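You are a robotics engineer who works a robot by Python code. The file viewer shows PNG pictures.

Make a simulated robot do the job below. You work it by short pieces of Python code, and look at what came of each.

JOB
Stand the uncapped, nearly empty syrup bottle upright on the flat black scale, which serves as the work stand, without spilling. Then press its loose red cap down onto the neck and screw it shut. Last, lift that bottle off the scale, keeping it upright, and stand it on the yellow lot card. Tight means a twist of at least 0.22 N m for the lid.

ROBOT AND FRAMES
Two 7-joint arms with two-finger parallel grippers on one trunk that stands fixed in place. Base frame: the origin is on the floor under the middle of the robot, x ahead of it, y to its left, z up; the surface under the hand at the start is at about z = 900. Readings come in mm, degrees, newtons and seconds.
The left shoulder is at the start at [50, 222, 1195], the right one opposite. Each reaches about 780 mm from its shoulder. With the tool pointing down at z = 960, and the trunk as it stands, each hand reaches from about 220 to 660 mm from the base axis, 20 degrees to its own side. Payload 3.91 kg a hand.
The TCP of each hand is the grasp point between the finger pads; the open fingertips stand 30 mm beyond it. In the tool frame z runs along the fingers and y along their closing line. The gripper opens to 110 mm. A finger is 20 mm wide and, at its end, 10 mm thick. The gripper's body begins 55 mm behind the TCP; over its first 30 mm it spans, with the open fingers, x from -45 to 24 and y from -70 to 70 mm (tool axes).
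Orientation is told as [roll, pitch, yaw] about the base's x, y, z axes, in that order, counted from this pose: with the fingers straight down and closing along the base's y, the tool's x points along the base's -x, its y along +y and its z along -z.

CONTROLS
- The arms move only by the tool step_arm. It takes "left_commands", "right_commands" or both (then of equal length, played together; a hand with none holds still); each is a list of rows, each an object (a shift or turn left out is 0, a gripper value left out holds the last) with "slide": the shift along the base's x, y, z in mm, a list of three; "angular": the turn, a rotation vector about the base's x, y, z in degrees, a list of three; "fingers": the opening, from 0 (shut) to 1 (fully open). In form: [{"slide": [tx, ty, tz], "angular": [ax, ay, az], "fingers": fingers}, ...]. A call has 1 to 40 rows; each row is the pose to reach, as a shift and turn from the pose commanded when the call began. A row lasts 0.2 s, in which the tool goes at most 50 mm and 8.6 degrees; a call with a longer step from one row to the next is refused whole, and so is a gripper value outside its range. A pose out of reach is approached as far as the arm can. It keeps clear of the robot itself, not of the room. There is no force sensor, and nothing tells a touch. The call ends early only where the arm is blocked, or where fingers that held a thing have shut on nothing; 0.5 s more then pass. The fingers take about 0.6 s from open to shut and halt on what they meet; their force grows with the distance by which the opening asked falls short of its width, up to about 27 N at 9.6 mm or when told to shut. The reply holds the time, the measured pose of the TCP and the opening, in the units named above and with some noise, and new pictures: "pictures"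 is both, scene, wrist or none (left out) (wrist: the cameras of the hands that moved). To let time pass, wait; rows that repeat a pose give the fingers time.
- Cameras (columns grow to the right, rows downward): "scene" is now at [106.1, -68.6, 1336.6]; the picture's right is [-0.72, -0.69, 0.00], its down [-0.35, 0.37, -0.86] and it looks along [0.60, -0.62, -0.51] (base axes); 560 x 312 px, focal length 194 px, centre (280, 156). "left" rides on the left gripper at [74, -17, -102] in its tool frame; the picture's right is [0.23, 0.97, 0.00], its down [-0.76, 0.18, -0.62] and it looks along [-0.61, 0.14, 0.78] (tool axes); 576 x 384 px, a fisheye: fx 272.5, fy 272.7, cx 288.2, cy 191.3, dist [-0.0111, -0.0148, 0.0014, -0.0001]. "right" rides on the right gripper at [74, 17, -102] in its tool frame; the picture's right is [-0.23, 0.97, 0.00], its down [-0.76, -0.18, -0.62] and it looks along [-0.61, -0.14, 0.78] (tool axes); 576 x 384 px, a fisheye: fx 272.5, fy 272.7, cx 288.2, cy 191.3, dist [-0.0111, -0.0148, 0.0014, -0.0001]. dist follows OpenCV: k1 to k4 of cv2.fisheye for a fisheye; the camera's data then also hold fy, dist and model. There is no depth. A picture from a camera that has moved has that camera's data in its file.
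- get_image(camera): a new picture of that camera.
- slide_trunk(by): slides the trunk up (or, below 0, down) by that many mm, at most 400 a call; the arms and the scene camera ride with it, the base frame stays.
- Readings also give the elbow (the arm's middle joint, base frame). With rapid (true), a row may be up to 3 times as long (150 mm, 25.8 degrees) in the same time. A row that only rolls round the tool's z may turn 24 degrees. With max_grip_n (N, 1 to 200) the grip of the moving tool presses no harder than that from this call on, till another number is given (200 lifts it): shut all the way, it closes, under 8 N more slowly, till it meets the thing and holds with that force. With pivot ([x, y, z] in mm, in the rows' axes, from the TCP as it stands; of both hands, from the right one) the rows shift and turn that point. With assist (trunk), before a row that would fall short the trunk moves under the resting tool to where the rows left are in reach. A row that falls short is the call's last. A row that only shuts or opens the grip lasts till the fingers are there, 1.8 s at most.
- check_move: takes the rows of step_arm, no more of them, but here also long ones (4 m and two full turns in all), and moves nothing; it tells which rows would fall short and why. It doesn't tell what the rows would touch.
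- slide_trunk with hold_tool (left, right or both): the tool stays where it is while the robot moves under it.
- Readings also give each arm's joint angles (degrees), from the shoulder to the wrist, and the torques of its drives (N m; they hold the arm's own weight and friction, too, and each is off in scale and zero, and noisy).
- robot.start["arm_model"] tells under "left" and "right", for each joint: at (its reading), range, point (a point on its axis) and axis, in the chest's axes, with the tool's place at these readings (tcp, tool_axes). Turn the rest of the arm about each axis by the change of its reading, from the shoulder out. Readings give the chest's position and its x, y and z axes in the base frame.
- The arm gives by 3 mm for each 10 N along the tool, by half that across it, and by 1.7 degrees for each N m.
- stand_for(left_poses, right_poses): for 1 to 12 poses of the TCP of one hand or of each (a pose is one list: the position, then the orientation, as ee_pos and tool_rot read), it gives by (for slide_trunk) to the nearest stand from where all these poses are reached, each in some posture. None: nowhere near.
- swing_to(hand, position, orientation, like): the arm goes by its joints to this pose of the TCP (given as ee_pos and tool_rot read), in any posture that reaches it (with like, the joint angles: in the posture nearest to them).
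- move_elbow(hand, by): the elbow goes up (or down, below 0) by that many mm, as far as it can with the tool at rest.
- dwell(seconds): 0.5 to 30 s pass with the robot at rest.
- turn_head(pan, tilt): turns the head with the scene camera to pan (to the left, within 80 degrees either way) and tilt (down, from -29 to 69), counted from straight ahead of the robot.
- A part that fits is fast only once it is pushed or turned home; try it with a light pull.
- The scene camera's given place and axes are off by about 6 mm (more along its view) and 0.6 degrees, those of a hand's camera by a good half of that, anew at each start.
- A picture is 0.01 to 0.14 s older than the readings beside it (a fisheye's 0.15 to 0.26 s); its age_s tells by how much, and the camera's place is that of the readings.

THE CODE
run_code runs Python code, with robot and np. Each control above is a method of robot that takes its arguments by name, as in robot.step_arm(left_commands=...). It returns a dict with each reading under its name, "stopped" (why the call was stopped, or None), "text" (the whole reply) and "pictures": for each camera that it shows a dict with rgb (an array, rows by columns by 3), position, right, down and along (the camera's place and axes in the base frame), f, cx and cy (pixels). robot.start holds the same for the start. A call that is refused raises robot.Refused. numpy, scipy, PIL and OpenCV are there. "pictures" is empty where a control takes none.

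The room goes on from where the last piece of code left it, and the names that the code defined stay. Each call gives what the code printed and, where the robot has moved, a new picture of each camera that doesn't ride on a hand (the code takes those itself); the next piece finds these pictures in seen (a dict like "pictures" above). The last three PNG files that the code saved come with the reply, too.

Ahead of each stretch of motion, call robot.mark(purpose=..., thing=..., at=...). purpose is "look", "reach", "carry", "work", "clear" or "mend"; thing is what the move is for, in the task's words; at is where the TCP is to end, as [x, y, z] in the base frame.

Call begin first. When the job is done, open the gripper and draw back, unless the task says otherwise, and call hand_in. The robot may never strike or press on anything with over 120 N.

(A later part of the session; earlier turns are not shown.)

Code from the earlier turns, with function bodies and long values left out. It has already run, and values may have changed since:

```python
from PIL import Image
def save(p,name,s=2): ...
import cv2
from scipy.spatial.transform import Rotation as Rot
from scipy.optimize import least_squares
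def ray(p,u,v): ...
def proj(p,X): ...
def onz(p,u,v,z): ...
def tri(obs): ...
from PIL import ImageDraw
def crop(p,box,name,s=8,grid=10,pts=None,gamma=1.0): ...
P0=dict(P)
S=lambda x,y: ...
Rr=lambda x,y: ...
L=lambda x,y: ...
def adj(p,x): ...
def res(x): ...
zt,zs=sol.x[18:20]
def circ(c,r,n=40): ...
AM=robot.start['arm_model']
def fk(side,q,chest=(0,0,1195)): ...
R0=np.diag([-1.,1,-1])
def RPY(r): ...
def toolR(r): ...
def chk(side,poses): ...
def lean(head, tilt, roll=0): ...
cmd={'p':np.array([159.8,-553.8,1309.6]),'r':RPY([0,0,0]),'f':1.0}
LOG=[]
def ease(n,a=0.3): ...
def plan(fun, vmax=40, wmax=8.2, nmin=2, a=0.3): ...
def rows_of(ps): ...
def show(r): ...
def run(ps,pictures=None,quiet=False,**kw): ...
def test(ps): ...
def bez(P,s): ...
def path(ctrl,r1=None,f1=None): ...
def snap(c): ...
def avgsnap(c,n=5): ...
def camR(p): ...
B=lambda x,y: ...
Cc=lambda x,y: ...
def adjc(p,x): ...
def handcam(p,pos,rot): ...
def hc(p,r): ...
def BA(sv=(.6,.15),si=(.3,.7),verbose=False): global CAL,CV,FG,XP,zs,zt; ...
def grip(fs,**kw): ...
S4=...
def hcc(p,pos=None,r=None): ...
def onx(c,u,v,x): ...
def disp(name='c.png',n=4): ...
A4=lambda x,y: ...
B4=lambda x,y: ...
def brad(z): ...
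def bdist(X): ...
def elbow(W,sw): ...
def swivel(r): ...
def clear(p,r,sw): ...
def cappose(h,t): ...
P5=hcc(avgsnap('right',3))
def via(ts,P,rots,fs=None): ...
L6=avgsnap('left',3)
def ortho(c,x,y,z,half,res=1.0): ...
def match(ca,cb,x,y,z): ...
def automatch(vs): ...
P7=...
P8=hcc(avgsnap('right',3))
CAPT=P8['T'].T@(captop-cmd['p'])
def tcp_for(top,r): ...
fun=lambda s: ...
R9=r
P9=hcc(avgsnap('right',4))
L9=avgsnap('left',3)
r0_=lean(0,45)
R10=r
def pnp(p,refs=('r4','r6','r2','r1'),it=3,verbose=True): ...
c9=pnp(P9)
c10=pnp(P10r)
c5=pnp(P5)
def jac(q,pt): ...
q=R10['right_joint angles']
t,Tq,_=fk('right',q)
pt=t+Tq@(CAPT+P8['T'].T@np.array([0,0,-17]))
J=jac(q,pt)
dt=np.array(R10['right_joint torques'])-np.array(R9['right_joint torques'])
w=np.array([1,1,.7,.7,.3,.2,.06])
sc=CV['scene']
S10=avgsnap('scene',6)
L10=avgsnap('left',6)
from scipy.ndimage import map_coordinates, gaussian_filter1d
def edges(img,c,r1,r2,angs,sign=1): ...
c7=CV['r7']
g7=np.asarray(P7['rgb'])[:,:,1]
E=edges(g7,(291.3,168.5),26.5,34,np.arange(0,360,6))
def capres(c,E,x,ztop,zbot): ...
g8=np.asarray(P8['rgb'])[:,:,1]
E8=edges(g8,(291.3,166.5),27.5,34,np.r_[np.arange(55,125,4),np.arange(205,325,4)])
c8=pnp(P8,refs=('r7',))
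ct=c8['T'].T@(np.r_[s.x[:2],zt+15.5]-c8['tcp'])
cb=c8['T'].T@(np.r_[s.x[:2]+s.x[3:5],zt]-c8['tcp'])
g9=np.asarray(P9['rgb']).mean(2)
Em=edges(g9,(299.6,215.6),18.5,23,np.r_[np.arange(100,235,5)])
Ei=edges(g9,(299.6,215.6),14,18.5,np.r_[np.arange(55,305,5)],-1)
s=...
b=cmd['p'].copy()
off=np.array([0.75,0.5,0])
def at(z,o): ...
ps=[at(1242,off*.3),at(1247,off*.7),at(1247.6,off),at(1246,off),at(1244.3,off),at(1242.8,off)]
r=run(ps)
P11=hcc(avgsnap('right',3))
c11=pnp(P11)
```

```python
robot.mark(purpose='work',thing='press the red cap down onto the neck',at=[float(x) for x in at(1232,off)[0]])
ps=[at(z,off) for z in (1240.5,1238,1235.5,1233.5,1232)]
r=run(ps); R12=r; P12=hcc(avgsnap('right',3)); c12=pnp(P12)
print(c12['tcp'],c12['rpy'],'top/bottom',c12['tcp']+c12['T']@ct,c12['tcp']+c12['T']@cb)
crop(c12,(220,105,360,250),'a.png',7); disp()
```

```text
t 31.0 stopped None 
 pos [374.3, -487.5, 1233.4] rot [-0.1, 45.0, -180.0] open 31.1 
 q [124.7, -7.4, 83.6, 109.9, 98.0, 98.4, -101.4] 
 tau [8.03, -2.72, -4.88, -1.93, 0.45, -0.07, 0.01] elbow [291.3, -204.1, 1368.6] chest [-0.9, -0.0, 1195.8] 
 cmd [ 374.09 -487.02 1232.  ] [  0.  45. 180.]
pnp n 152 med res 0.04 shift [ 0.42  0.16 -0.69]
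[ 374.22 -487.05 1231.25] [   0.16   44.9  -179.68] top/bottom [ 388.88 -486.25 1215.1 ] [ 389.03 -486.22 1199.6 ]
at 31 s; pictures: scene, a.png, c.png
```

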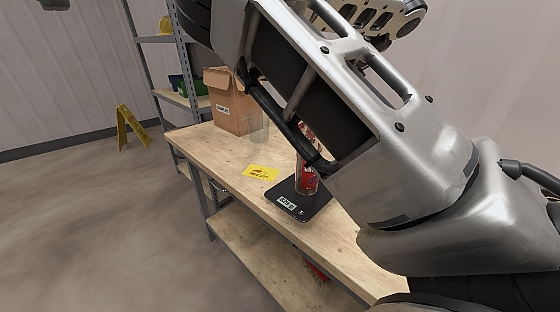

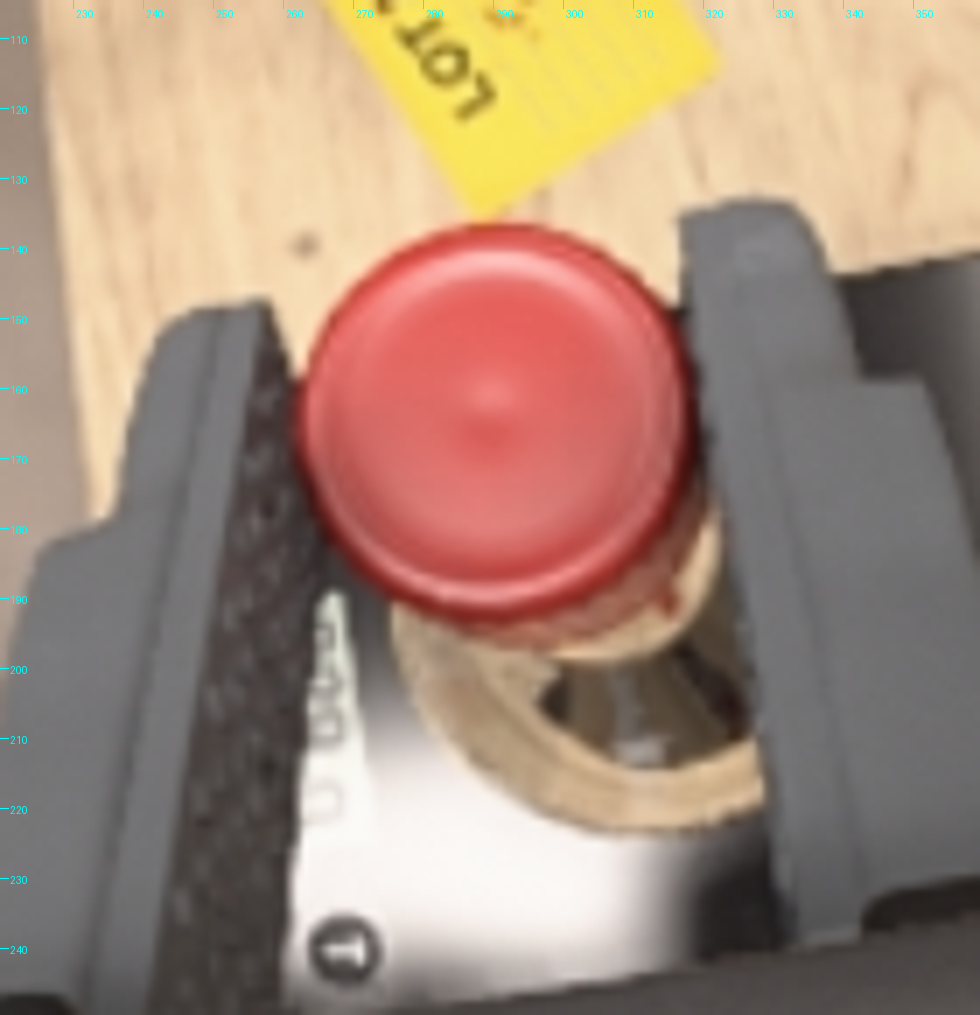

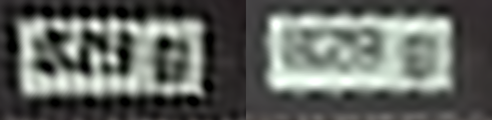

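```python
piv=cmd['p']+(cmd['r'].as_matrix()@R0)@ct; print(piv)
def fun(s):
    r_=lean(-100*s,45); return (piv+[0,0,-2.5-1.0*s]-(r_.as_matrix()@R0)@ct,r_,None)
ps=[fun(0)]+plan(fun,vmax=30,a=.2)
t=test(ps);print(len(ps),t)
if 'every row' in t:
    robot.mark(purpose='work',thing='screw the red cap on clockwise',at=[float(x) for x in ps[-1][0]])
    r=run(ps); R13=r; P13=hcc(avgsnap('right',3)); c13=pnp(P13)
    print(c13['tcp'],c13['rpy'],'top/bottom',c13['tcp']+c13['T']@ct,c13['tcp']+c13['T']@cb)
    crop(c13,(200,105,380,260),'a.png',6); disp(); save(snap('left'),'b.png',2)
```

```text
[ 388.78 -486.24 1215.88]
16 every row is in reach
t 35.0 stopped None 
 pos [389.9, -471.9, 1232.2] rot [-0.1, 45.4, 80.0] open 31.1 
 q [76.7, -12.5, 36.0, 97.1, 82.5, 99.0, 17.1] 
 tau [10.13, -0.36, -3.06, 1.45, -0.15, 0.48, 0.1] elbow [337.2, -168.8, 1142.3] chest [-1.2, 0.2, 1195.8] 
 cmd [ 390.56 -471.63 1228.5 ] [ 0. 45. 80.]
pnp n 196 med res 0.05 shift [-1.42  3.3   1.14]
[ 389.69 -469.04 1229.81] [-0.12 45.48 81.47] top/bottom [ 388.3  -483.83 1213.81] [ 388.34 -484.15 1198.31]
at 35 s; pictures: scene, a.png, c.png, b.png
```

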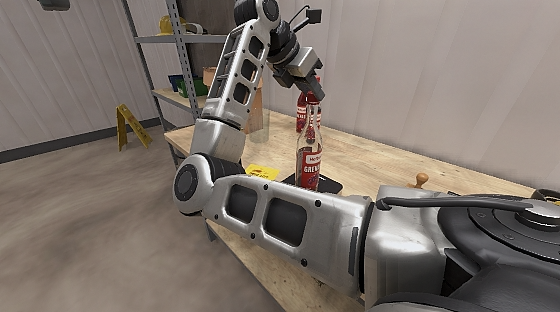

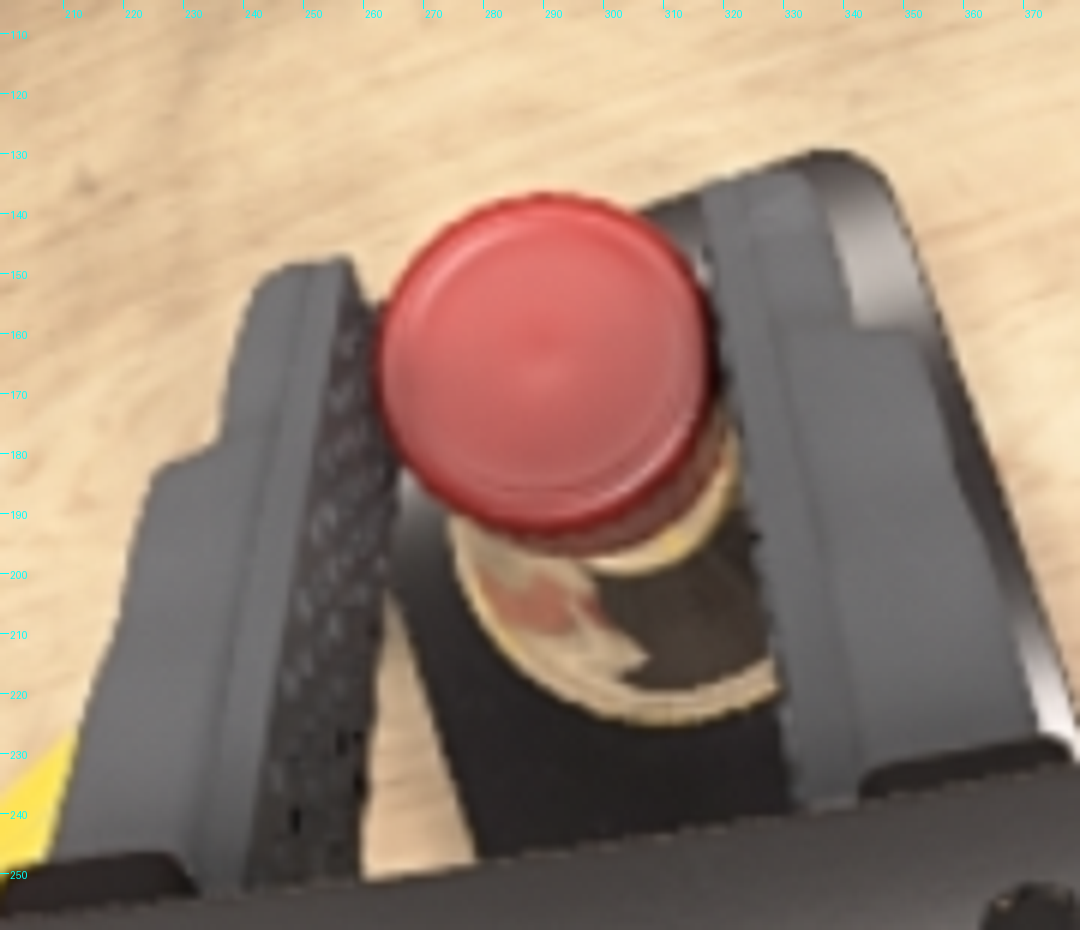

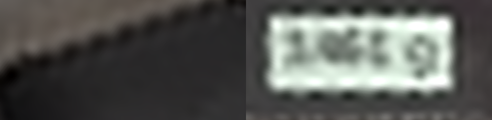

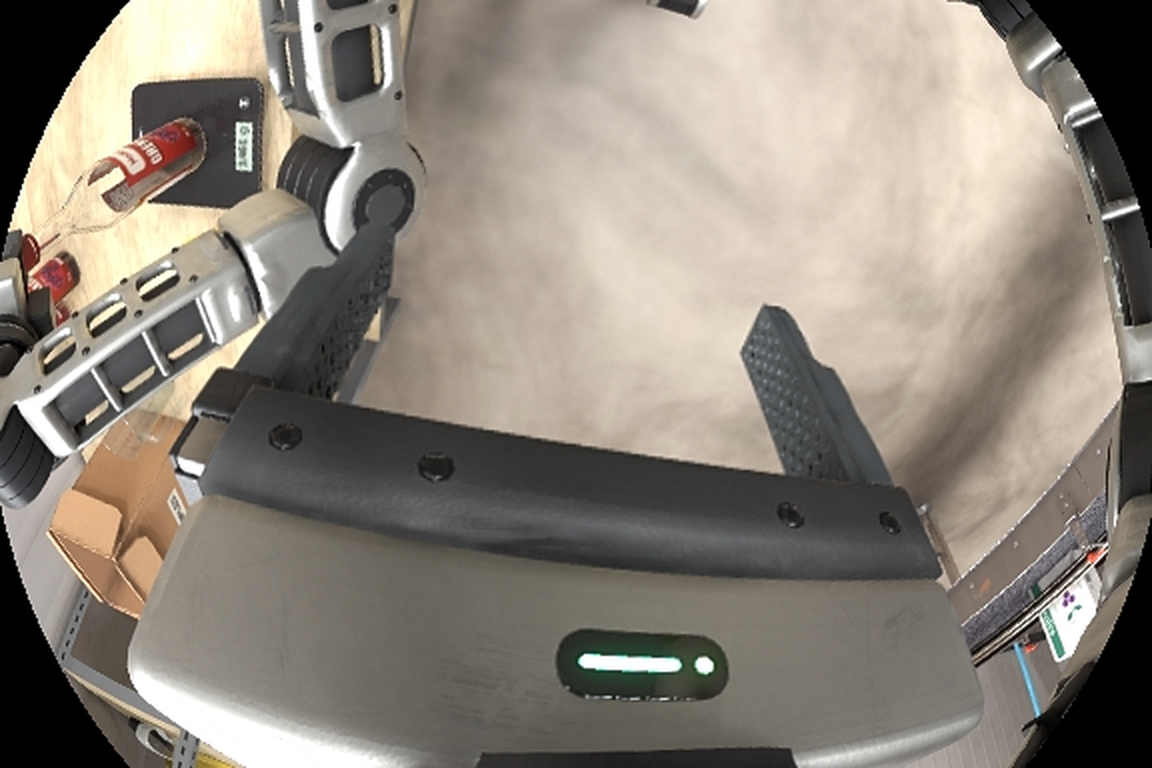

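```python
L13=avgsnap('left',4);S13=avgsnap('scene',4)
def unwrap(c,ctr,r=33,a0=0,a1=360,z0=915,z1=1080,s=3):
    A,Z=np.meshgrid(np.radians(np.arange(a0,a1,1/s*1.5)),np.arange(z1,z0,-1/s*1.5))
    uv=proj(c,np.c_[ctr[0]+r*np.cos(A.ravel()),ctr[1]+r*np.sin(A.ravel()),Z.ravel()])-.5
    return cv2.remap(np.asarray(c['rgb'],np.float32),uv[:,0].reshape(A.shape).astype(np.float32),uv[:,1].reshape(A.shape).astype(np.float32),cv2.INTER_CUBIC)
def side(ims,name): 
    w=sum(i.width for i in ims);o=Image.new('RGB',(w,max(i.height for i in ims)));x=0
    for i in ims:o.paste(i,(x,0));x+=i.width
    o.save(name)
side([crop(l,(0,35,140,155),'t.png',5) for l in (L6,L13)],'a.png')
side([crop(l,(275,60,345,215),'t.png',6) for l in (S4,S10,S13)],'b.png')
import os;os.remove('t.png')
save(P13,'c.png',2)
```

```text
at 35 s; pictures: a.png, b.png, c.png
```

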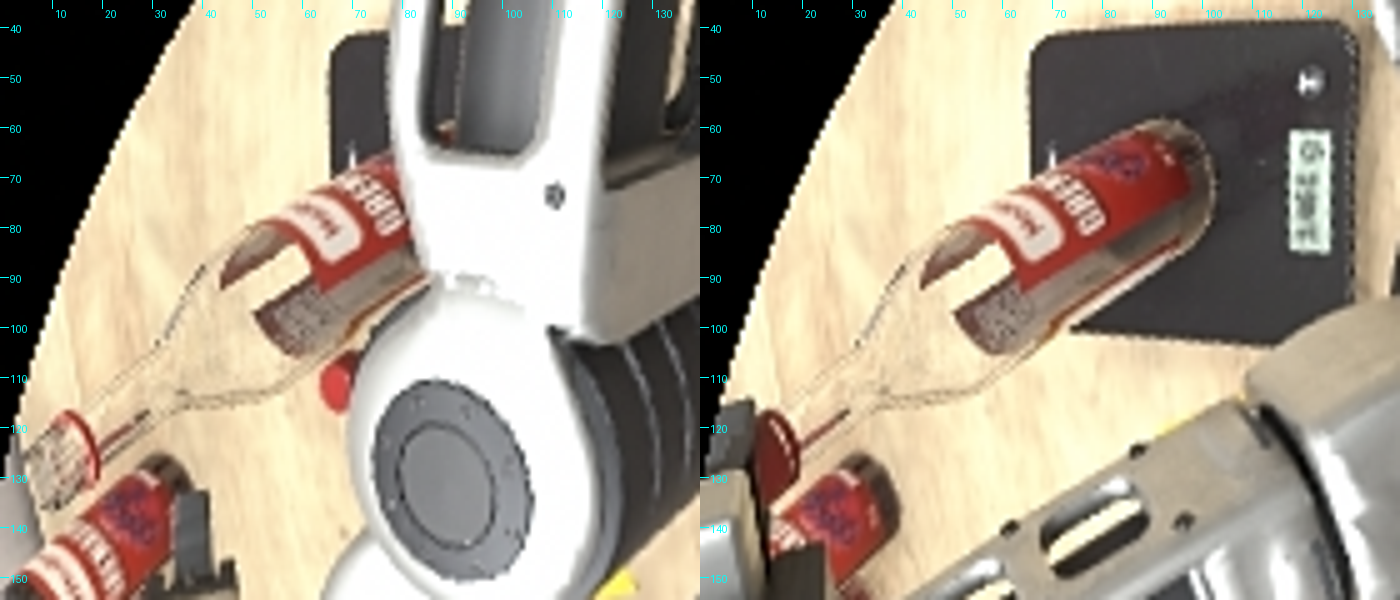

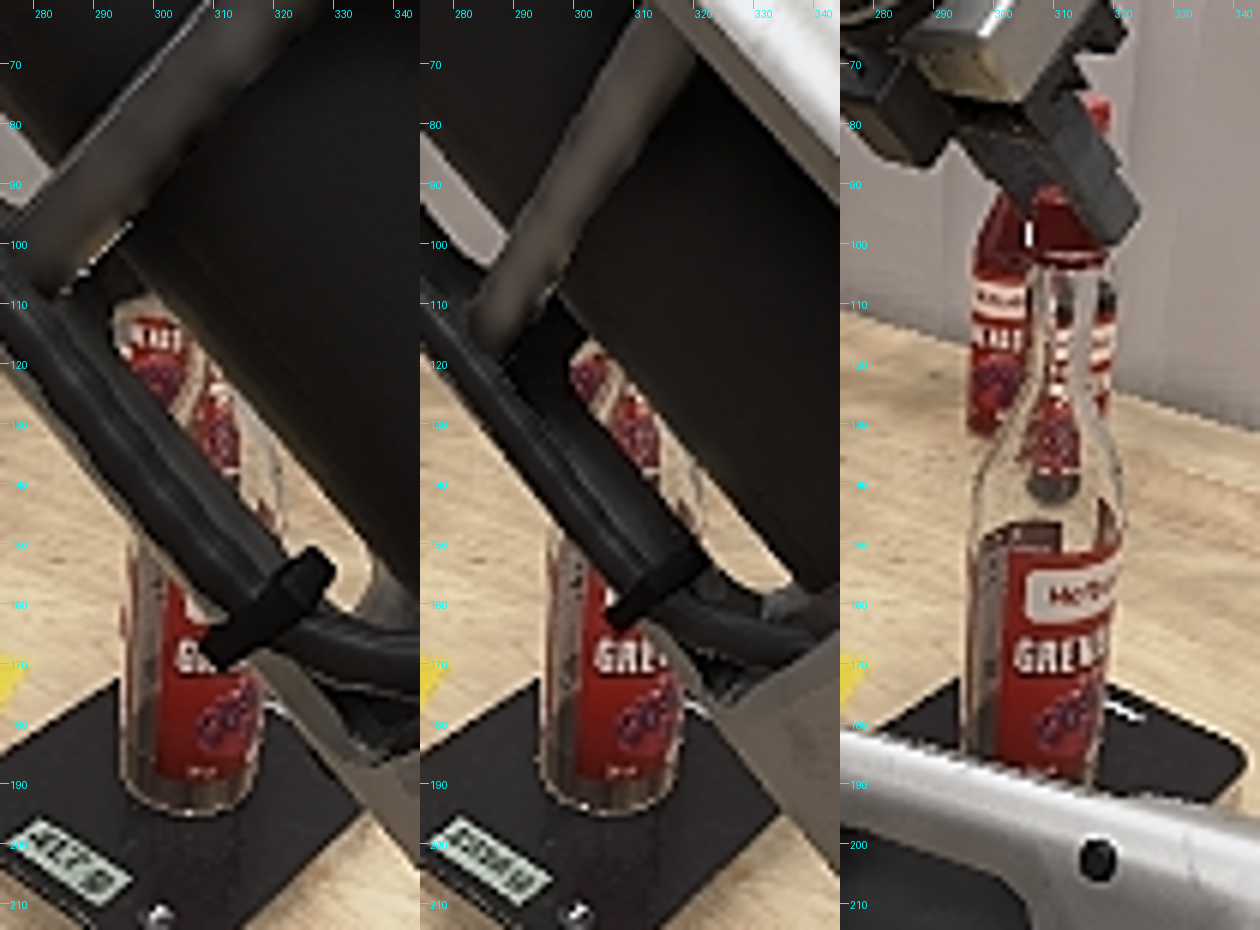

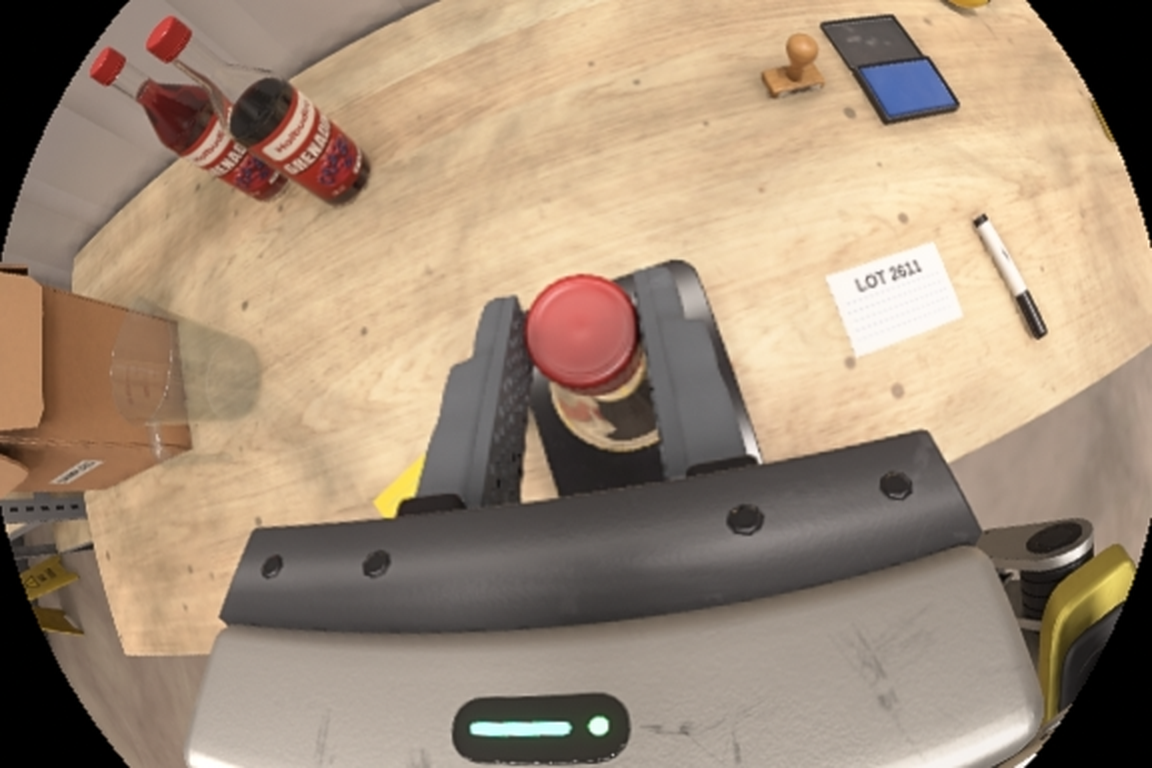

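```python
p0=cmd['p'].copy(); r0=cmd['r']; pv0=p0+(r0.as_matrix()@R0)@ct+[0,0,2.5]
AX=np.array([388.6,-485.8]); ZG=1231.5
ps=[(p0+[0,0,2.5],r0,0.0),(p0+[0,0,2.5],r0,0.5)]
def fun(s):
    r_=lean(-100+40*s**2,45*(1-s)); pv=pv0*(1-s)+np.r_[AX,ZG-ct[2]]*s; c_=ct*[1-s,1-s,1]
    return (pv-(r_.as_matrix()@R0)@c_,r_,0.5)
ss=[.04,.13,.26,.40,.53,.65,.76,.85,.93,1.0]
ps+=[fun(s) for s in ss]
ps+=[(np.r_[AX,ZG],RPY([0,0,y]),0.5) for y in (133,152,174,196,218,238,252,260)]
print([round(np.degrees((b_[1]*a_[1].inv()).magnitude()),1) for a_,b_ in zip(ps,ps[1:])])
t=test(ps);print(t)
print(test(ps+[(np.r_[AX,ZG-8],RPY([0,0,y]),0.5) for y in range(240,-41,-20)]))
if 'every row' in t:
    robot.mark(purpose='reach',thing='red cap, regrip from above for screwing',at=[*map(float,AX),ZG])
    r=run(ps); R14=r; P14=hcc(avgsnap('right',3)); c14=pnp(P14)
    print(c14['tcp'],c14['rpy'])
    top=c14['tcp']+c14['T']@np.array([0,-.8,ZG-1215.5])
    crop(c14,(220,90,360,230),'a.png',7,pts=proj(c14,circ(top,15.6))); disp(); save(snap('left'),'b.png',2)
```

```text
[np.float64(0.0), np.float64(1.8), np.float64(4.1), np.float64(6.2), np.float64(7.3), np.float64(7.6), np.float64(7.8), np.float64(7.9), np.float64(7.1), np.float64(6.7), np.float64(6.3), np.float64(13.0), np.float64(19.0), np.float64(22.0), np.float64(22.0), np.float64(22.0), np.float64(20.0), np.float64(14.0), np.float64(8.0)]
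every row is in reach
every row is in reach
t 39.7 stopped None 
 pos [388.3, -485.6, 1231.2] rot [-0.1, 0.1, -99.7] open 55.2 
 q [134.2, -3.1, 104.6, 76.3, 44.8, 91.5, -148.2] 
 tau [10.75, -3.56, -4.59, -3.1, -0.15, -0.06, 0.02] elbow [265.7, -227.5, 1400.4] chest [0.3, -0.7, 1195.5] 
 cmd [ 388.6 -485.8 1231.5] [   0.    0. -100.]
pnp n 148 med res 0.06 shift [ 2.    0.64 -2.47]
[ 390.07 -485.49 1229.42] [  -0.07   -0.28 -100.25]
at 40 s; pictures: scene, a.png, c.png, b.png
```

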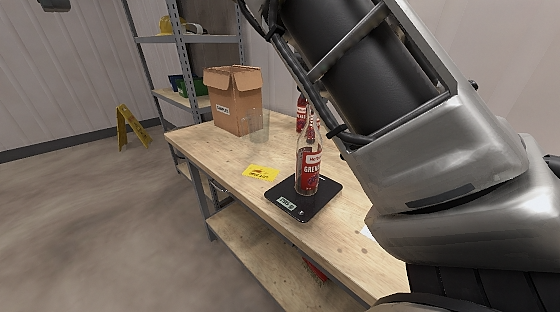

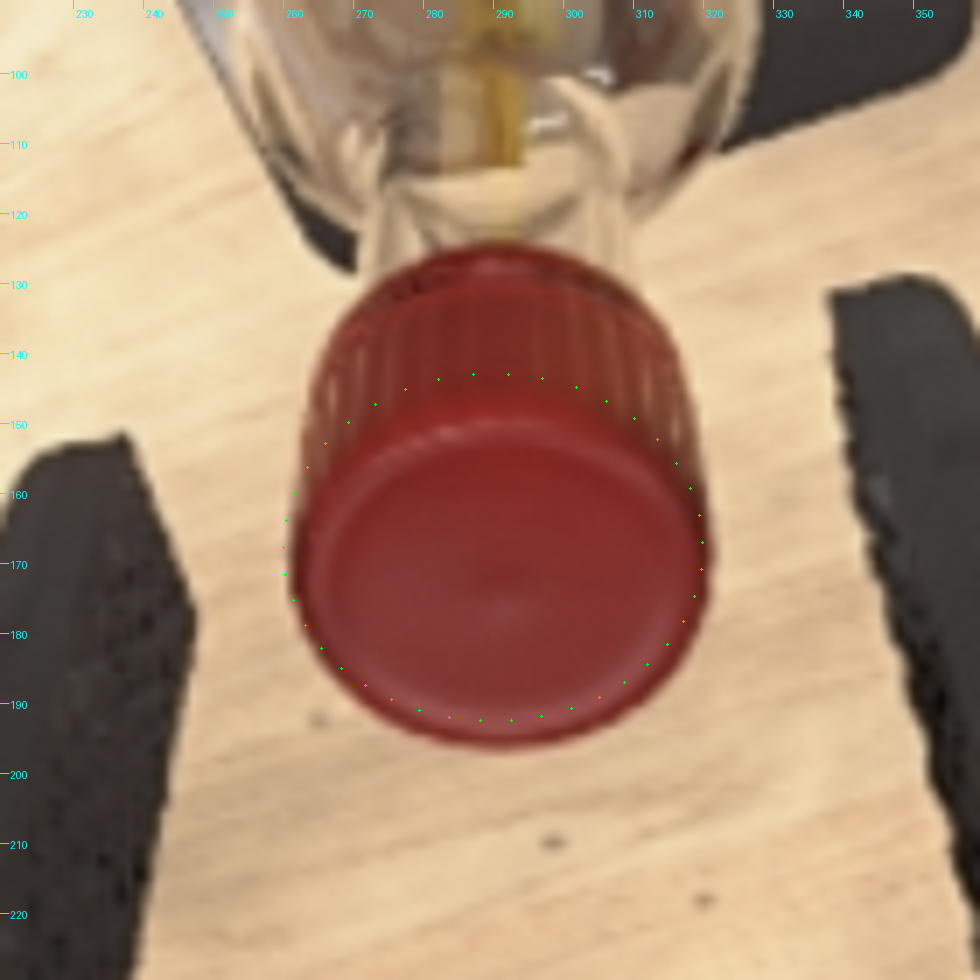

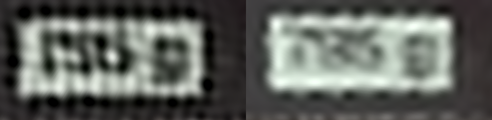

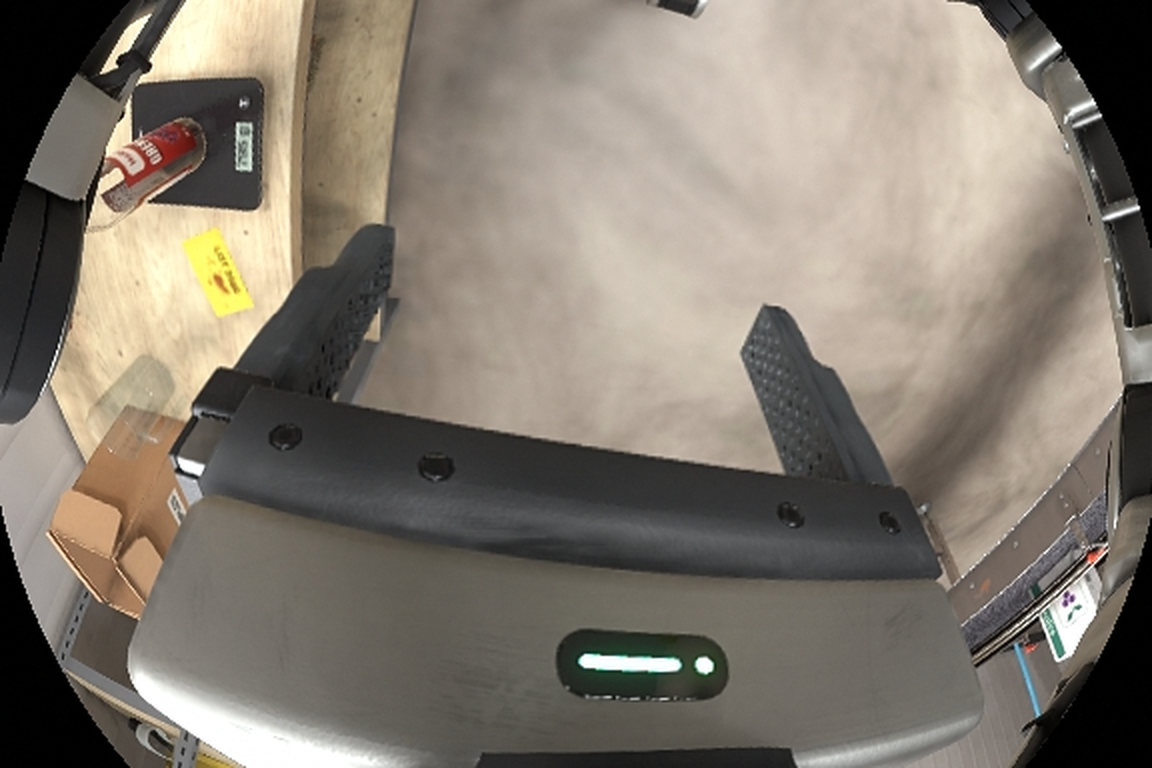

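```python
def red(p): a=np.asarray(p['rgb'],float); return a[:,:,1]
def ringpts(p,c,r1,r2,angs): return edges(red(p),c,r1,r2,angs)
E5=ringpts(P5,(288.8,185),29,36,np.arange(225,316,5)); E14=ringpts(P14,(290.5,150),22,29,np.arange(230,311,5))
E14t=ringpts(P14,(291.3,168),26,32,np.arange(10,171,5))
axis=np.array([388.75,-485.9])
for nm,c,e in (('ring5',c5,E5),('ring14',c14,E14),('top14',c14,E14t)):
    s=least_squares(lambda x:np.linalg.norm(np.array([onz(c,u,v,x[0])[:2] for u,v in e])-axis,axis=1)-15.6,[1200]);print(nm,s.x,np.std(s.fun))
    if nm=='ring5': zr=s.x[0]
s=least_squares(lambda x:np.linalg.norm(np.array([onz(c14,u,v,zr)[:2] for u,v in E14])-x,axis=1)-15.6,axis);print('axis by ring',s.x,'in tool',c14['T'].T@(np.r_[s.x,zr]-c14['tcp']))
for z in (1213,1214,1215,1216,1217):
    s=least_squares(lambda x:np.linalg.norm(np.array([onz(c14,u,v,z)[:2] for u,v in E14t])-x[:2],axis=1)-x[2],[*axis,15.6]);print(z,s.x,'in tool',c14['T'].T@(np.r_[s.x[:2],z]-c14['tcp']))
```

```text
ring5 [1190.81] 0.16150811385241992
ring14 [1190.98] 0.483182837793581
top14 [1216.46] 0.819468026357102
axis by ring [ 389.85 -486.44] in tool [-0.79  0.   38.61]
1213 [ 388.68 -489.02   15.72] in tool [-3.64 -0.72 16.44]
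1214 [ 388.95 -488.36   15.58] in tool [-2.95 -0.57 15.44]
1215 [ 389.22 -487.71   15.45] in tool [-2.26 -0.42 14.43]
1216 [ 389.49 -487.05   15.31] in tool [-1.58 -0.28 13.43]
1217 [ 389.76 -486.39   15.18] in tool [-0.89 -0.13 12.43]
at 40 s; pictures: none, as the robot has not moved
```

```python
AX=np.array([389.0,-486.45]); YAW=260.
def vp(z,y,f=0.0): return (np.r_[AX,z],RPY([0,0,y]),f)
robot.mark(purpose='work',thing='press the red cap down and screw it shut',at=[*map(float,AX),ZG-5])
r=run([vp(ZG,YAW,.34),vp(ZG,YAW,0.0)])
Pg=hcc(avgsnap('right',2))
def screw(dy,z0,z1,n):
    global YAW
    ps=([vp(z0,YAW)] if abs(z0-cmd['p'][2])>.3 else [])+[vp(z0+(z1-z0)*s,YAW-dy*s) for s in ease(n,.25)]
    r=run(ps); YAW-=dy; return r
HIST=[]
def status(r):
    P=hcc(avgsnap('right',3));c=pnp(P);print('pnp',c['tcp'],c['rpy'])
    Sx=avgsnap('scene',4);Lx=avgsnap('left',4);HIST.append((r,c,Sx,Lx))
    side([crop(l,(285,130,330,200),'a.png',8) for l in [S13]+[h[2] for h in HIST[-2:]]],'a.png')
    crop(c,(180,0,400,230),'b.png',4);disp()
r=screw(150,ZG-3.5,ZG-5,13); status(r)
```

```text
t 40.7 stopped None 
 pos [388.5, -485.8, 1231.3] rot [0.1, 0.1, -99.9] open 31.4 
 q [134.2, -3.1, 104.5, 76.3, 44.9, 91.5, -148.0] 
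 tau [10.8, -3.91, -4.71, -3.01, -0.15, 0.12, 0.04] elbow [265.7, -227.5, 1400.4] chest [0.3, -0.8, 1195.5] 
 cmd [ 389.   -486.45 1231.5 ] [   0.    0. -100.]
t 44.0 stopped None 
 pos [389.1, -484.8, 1229.4] rot [-0.1, 0.4, 110.4] open 31.4 
 q [120.5, -4.9, 86.0, 77.2, 61.3, 101.9, -6.9] 
 tau [8.97, -1.81, -3.98, -0.66, -0.11, 0.0, 0.17] elbow [305.1, -219.4, 1345.9] chest [-0.3, 0.8, 1195.2] 
 cmd [ 389.   -486.45 1226.5 ] [  0.   0. 110.]
pnp n 87 med res 0.07 shift [0.43 0.11 1.81]
pnp [ 388.64 -486.71 1228.12] [ -0.01   0.14 110.66]
at 44 s; pictures: scene, a.png, b.png, c.png
```

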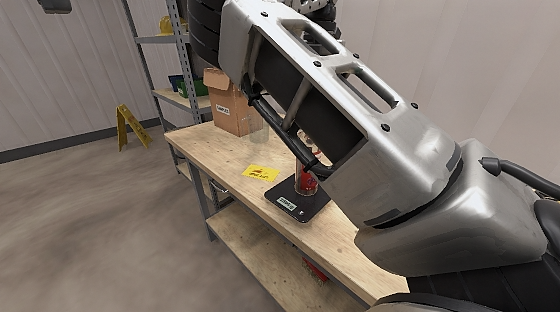

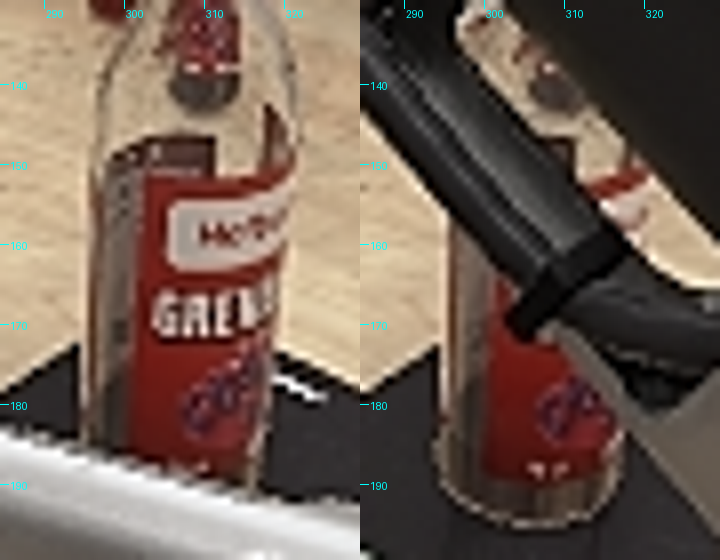

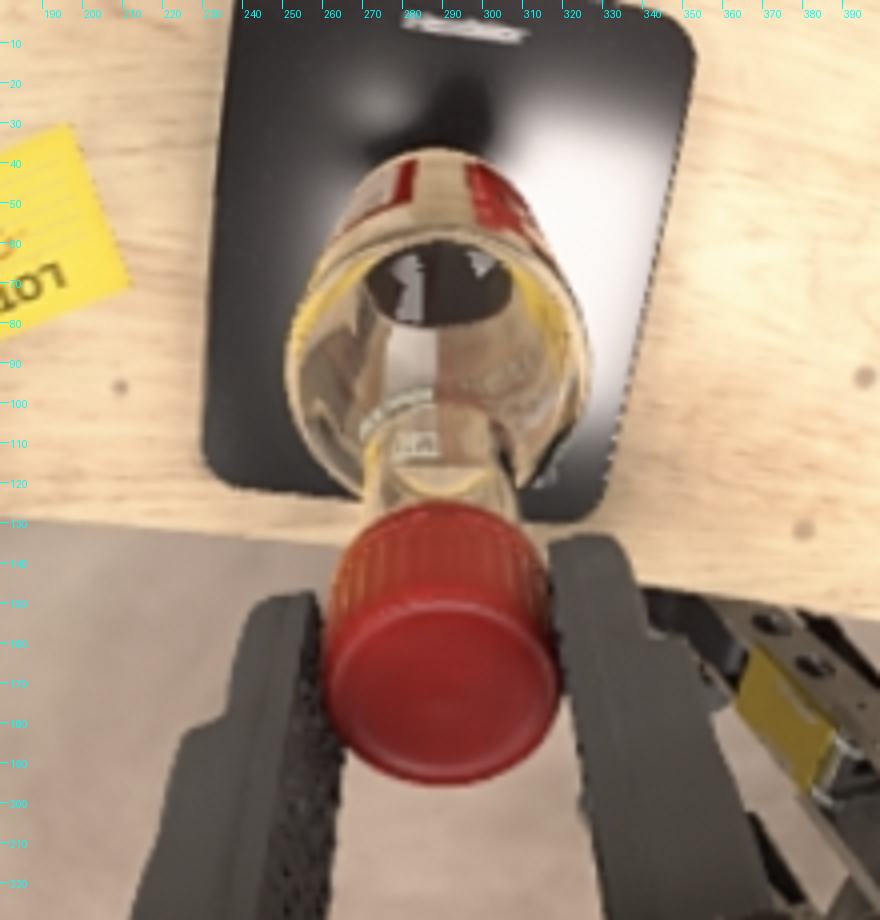

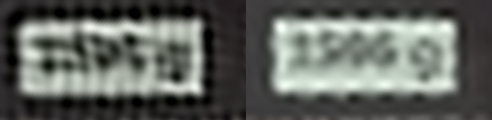

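```python
r=screw(30,ZG-9,ZG-9.3,5); status(r)
```

```text
t 45.6 stopped None 
 pos [389.4, -485.3, 1229.4] rot [-0.1, 0.3, 80.4] open 31.4 
 q [120.4, -4.6, 85.9, 76.6, 61.4, 102.2, 23.3] 
 tau [6.52, 0.09, -2.21, 0.02, -0.13, -0.2, 0.25] elbow [307.7, -218.6, 1347.4] chest [-0.4, 1.3, 1194.7] 
 cmd [ 389.   -486.45 1222.2 ] [ 0.  0. 80.]
pnp n 107 med res 0.06 shift [-0.96  2.41  6.17]
pnp [ 387.58 -484.66 1227.79] [-0.39  0.52 80.78]
at 46 s; pictures: scene, a.png, b.png, c.png
```

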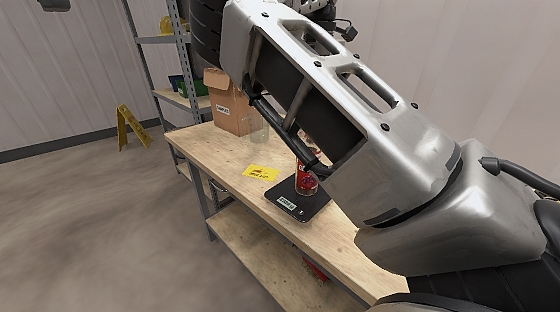

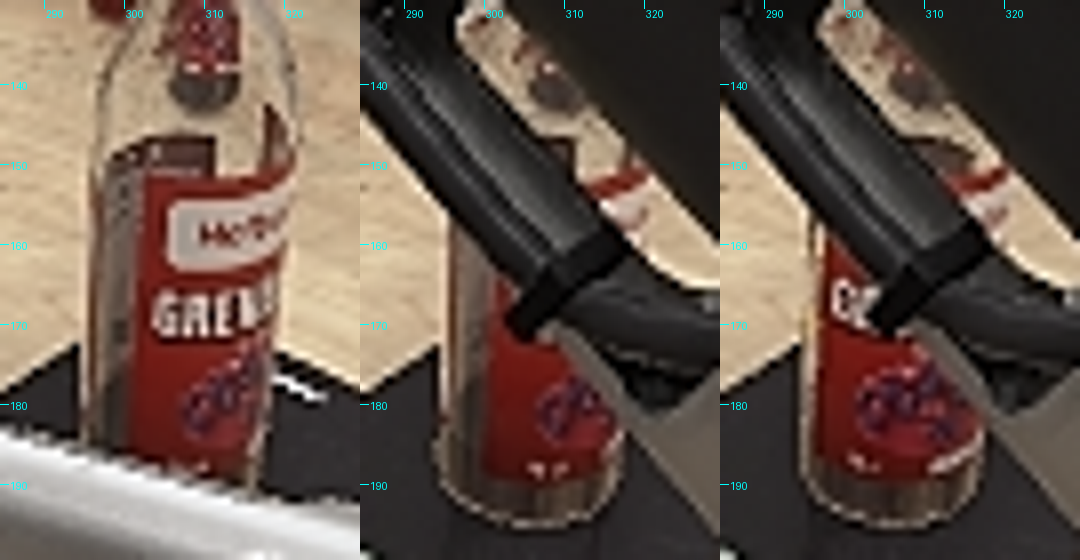

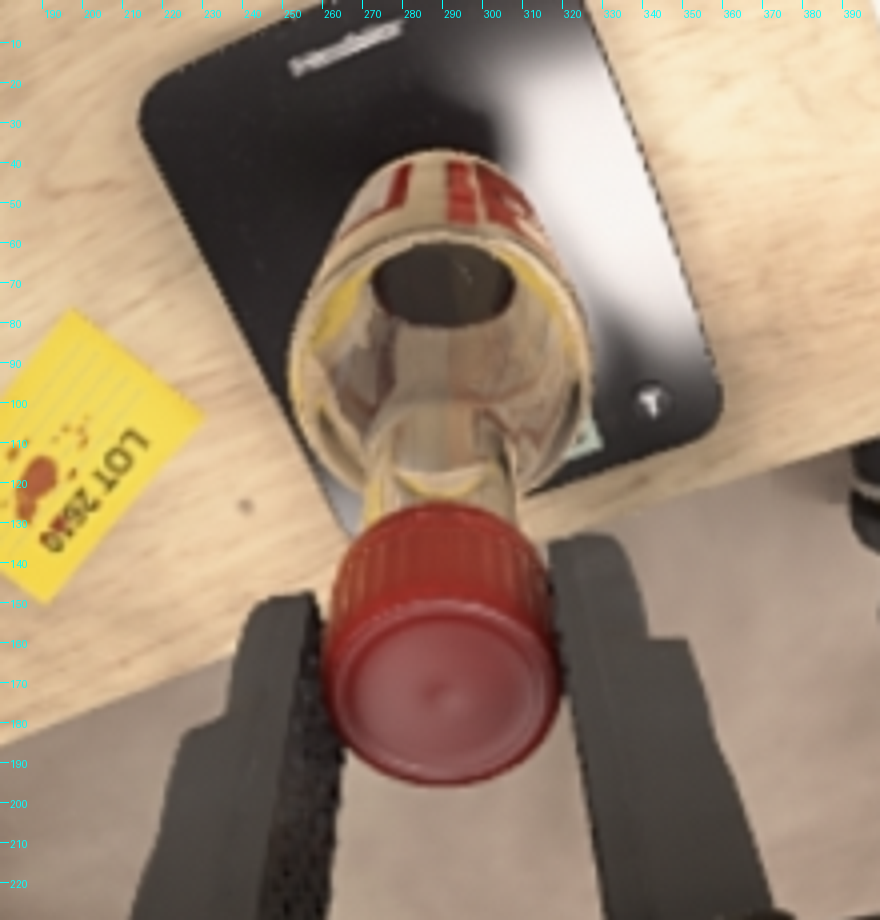

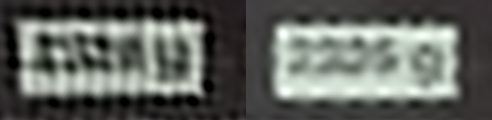

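```python
def rect(c,z=None):
    xs=np.linspace(428,346,492);ys=np.linspace(-414,-374,240)
    X,Y=np.meshgrid(xs,ys);uv=proj(c,np.c_[X.ravel(),Y.ravel(),np.full(X.size,zs)])-.5
    return cv2.remap(np.asarray(c['rgb'],np.float32),uv[:,0].reshape(X.shape).astype(np.float32),uv[:,1].reshape(X.shape).astype(np.float32),cv2.INTER_LANCZOS4)
def enh(a):
    g=a.mean(2);bg=cv2.GaussianBlur(cv2.dilate(g,np.ones((25,25))),(0,0),8);return np.clip((g/bg-.72)/.3,0,1)*255
top=np.hstack([enh(rect(c9)),enh(rect(c10))])
lo=[rect(adjc(l,CAL['left'])).mean(2) for l in (L9,L10,HIST[0][3],HIST[1][3])]
f=lambda g:np.clip((g-100)/140,0,1)*255
Image.fromarray(np.vstack([top,f(np.hstack(lo[:2])),f(np.hstack(lo[2:]))]).astype(np.uint8)).resize((656,480),Image.LANCZOS).save('a.png')
TT=[]
for i in range(4):
    r=robot.dwell(seconds=0.5);TT.append(r['right_joint torques'])
print(np.array(TT),np.mean(TT,0))
```

```text
[[ 6.37 -0.64 -2.28  0.23 -0.18 -0.28  0.19]
 [ 6.48 -0.51 -2.26 -0.06 -0.24 -0.19  0.14]
 [ 6.47 -0.35 -2.22 -0.13 -0.24 -0.21  0.09]
 [ 6.48 -0.38 -2.22 -0.07 -0.24 -0.17  0.13]] [ 6.45 -0.47 -2.25 -0.01 -0.22 -0.21  0.14]
at 48 s; pictures: scene, a.png
```

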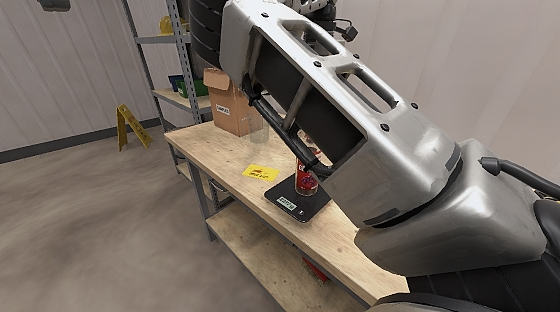

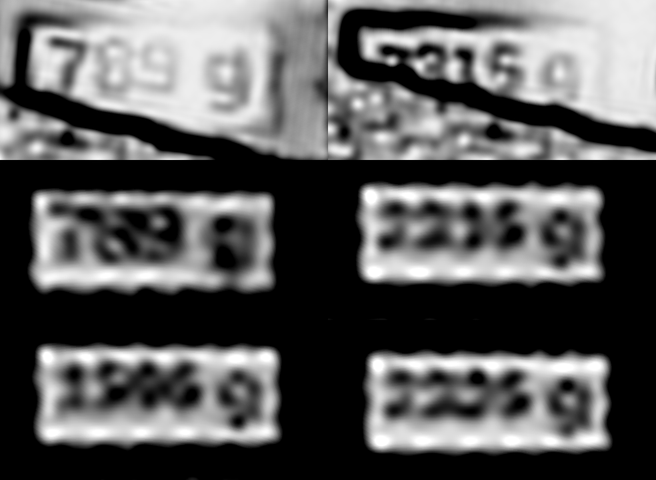

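```python
def vq(k,z,y): return (np.r_[AX+k*np.array([1.4,-2.1]),z],Rot.from_rotvec(k*np.array([.8,.35,0]),degrees=True)*RPY([0,0,y]),0.0)
z0=cmd['p'][2]
ps=[vq(.35,z0-3.5,YAW),vq(.75,z0-7.5,YAW),vq(1,z0-10,YAW)]+[vq(1,z0-10.2,YAW-d) for d in (1,5,10,15,20,25,30)]
r=run(ps);YAW-=30; status(r)
```

```text
t 50.1 stopped None 
 pos [388.4, -485.5, 1229.7] rot [-0.3, 0.1, 50.9] open 31.4 
 q [119.8, -4.1, 85.6, 76.3, 62.2, 102.5, 52.6] 
 tau [1.51, 1.71, 2.41, 2.35, 0.02, -0.14, 0.41] elbow [308.1, -224.0, 1344.4] chest [-1.7, 2.6, 1195.3] 
 cmd [ 390.4  -488.55 1212.  ] [ 0.78 -0.39 50.  ]
pnp n 104 med res 0.04 shift [-2.78  3.   16.48]
pnp [ 387.59 -485.92 1228.29] [-0.43  0.01 51.43]
at 50 s; pictures: scene, a.png, b.png, c.png
```

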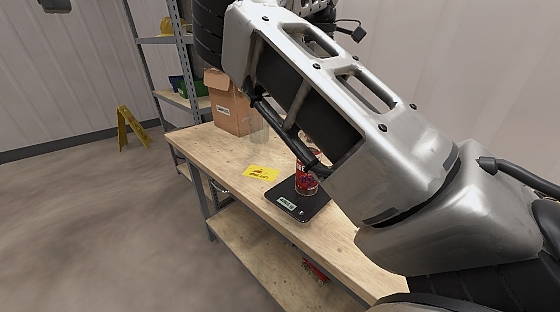

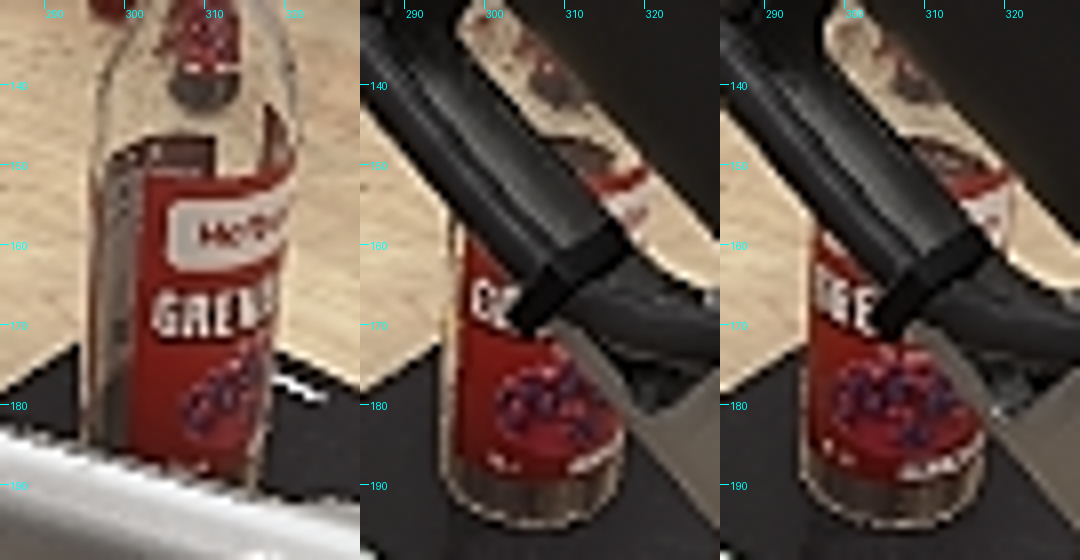

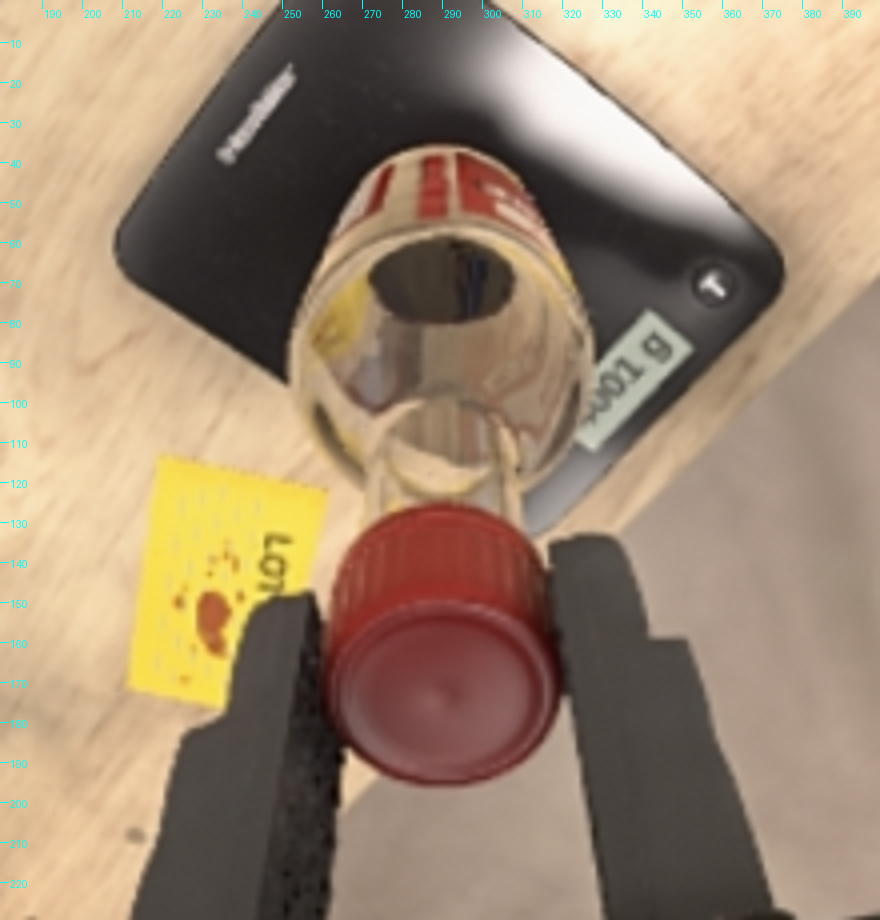

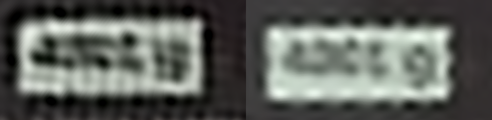

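```python
def bangle(Sx,ref=None,a0=60,a1=175):
    ref=S10 if ref is None else ref
    ca=adjc(ref,CAL['scene']);cb_=adjc(Sx,CAL['scene'])
    # align on the scale's display/card first
    def sh(c):
        a=np.asarray(P0['scene']['rgb'],np.float32).mean(2)[158:186,236:284];b=np.asarray(c['rgb'],np.float32).mean(2)[158:186,236:284]
        w=np.eye(2,3,dtype=np.float32);_,w=cv2.findTransformECC(a,b,w,cv2.MOTION_TRANSLATION,(3,100,1e-6),None,1)
        q=dict(CV['scene']);q['rgb']=c['rgb'];q['cx']+=w[0,2];q['cy']+=w[1,2];return q
    return unwrap(sh(cb_),[388.7,-486],34,40,200,915,1010,s=6)
ims=[bangle(s) for s in [S10]+[h[2] for h in HIST]]
im=Image.fromarray(np.clip(np.vstack([i[130:] for i in ims]),0,255).astype(np.uint8));d=ImageDraw.Draw(im)
for a in range(40,200,10): d.line([((a-40)*4,0),((a-40)*4,im.height)],fill=(0,255,255) if a%20==0 else (0,120,120));d.text(((a-40)*4+2,2),str(a))
im.save('a.png')
ims=[unwrap(h[1],[388.5,-486],34,-140,0,1020,1075,s=6) for h in HIST[:1]]+[unwrap(HIST[1][1],[388.3,-485.5],34,-170,-30,1020,1075,s=6),unwrap(HIST[2][1],[388.3,-485.8],34,-200,-60,1020,1075,s=6)]
Image.fromarray(np.clip(np.vstack(ims),0,255).astype(np.uint8)).save('b.png')
```

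```text
at 50 s; pictures: a.png, b.png
```

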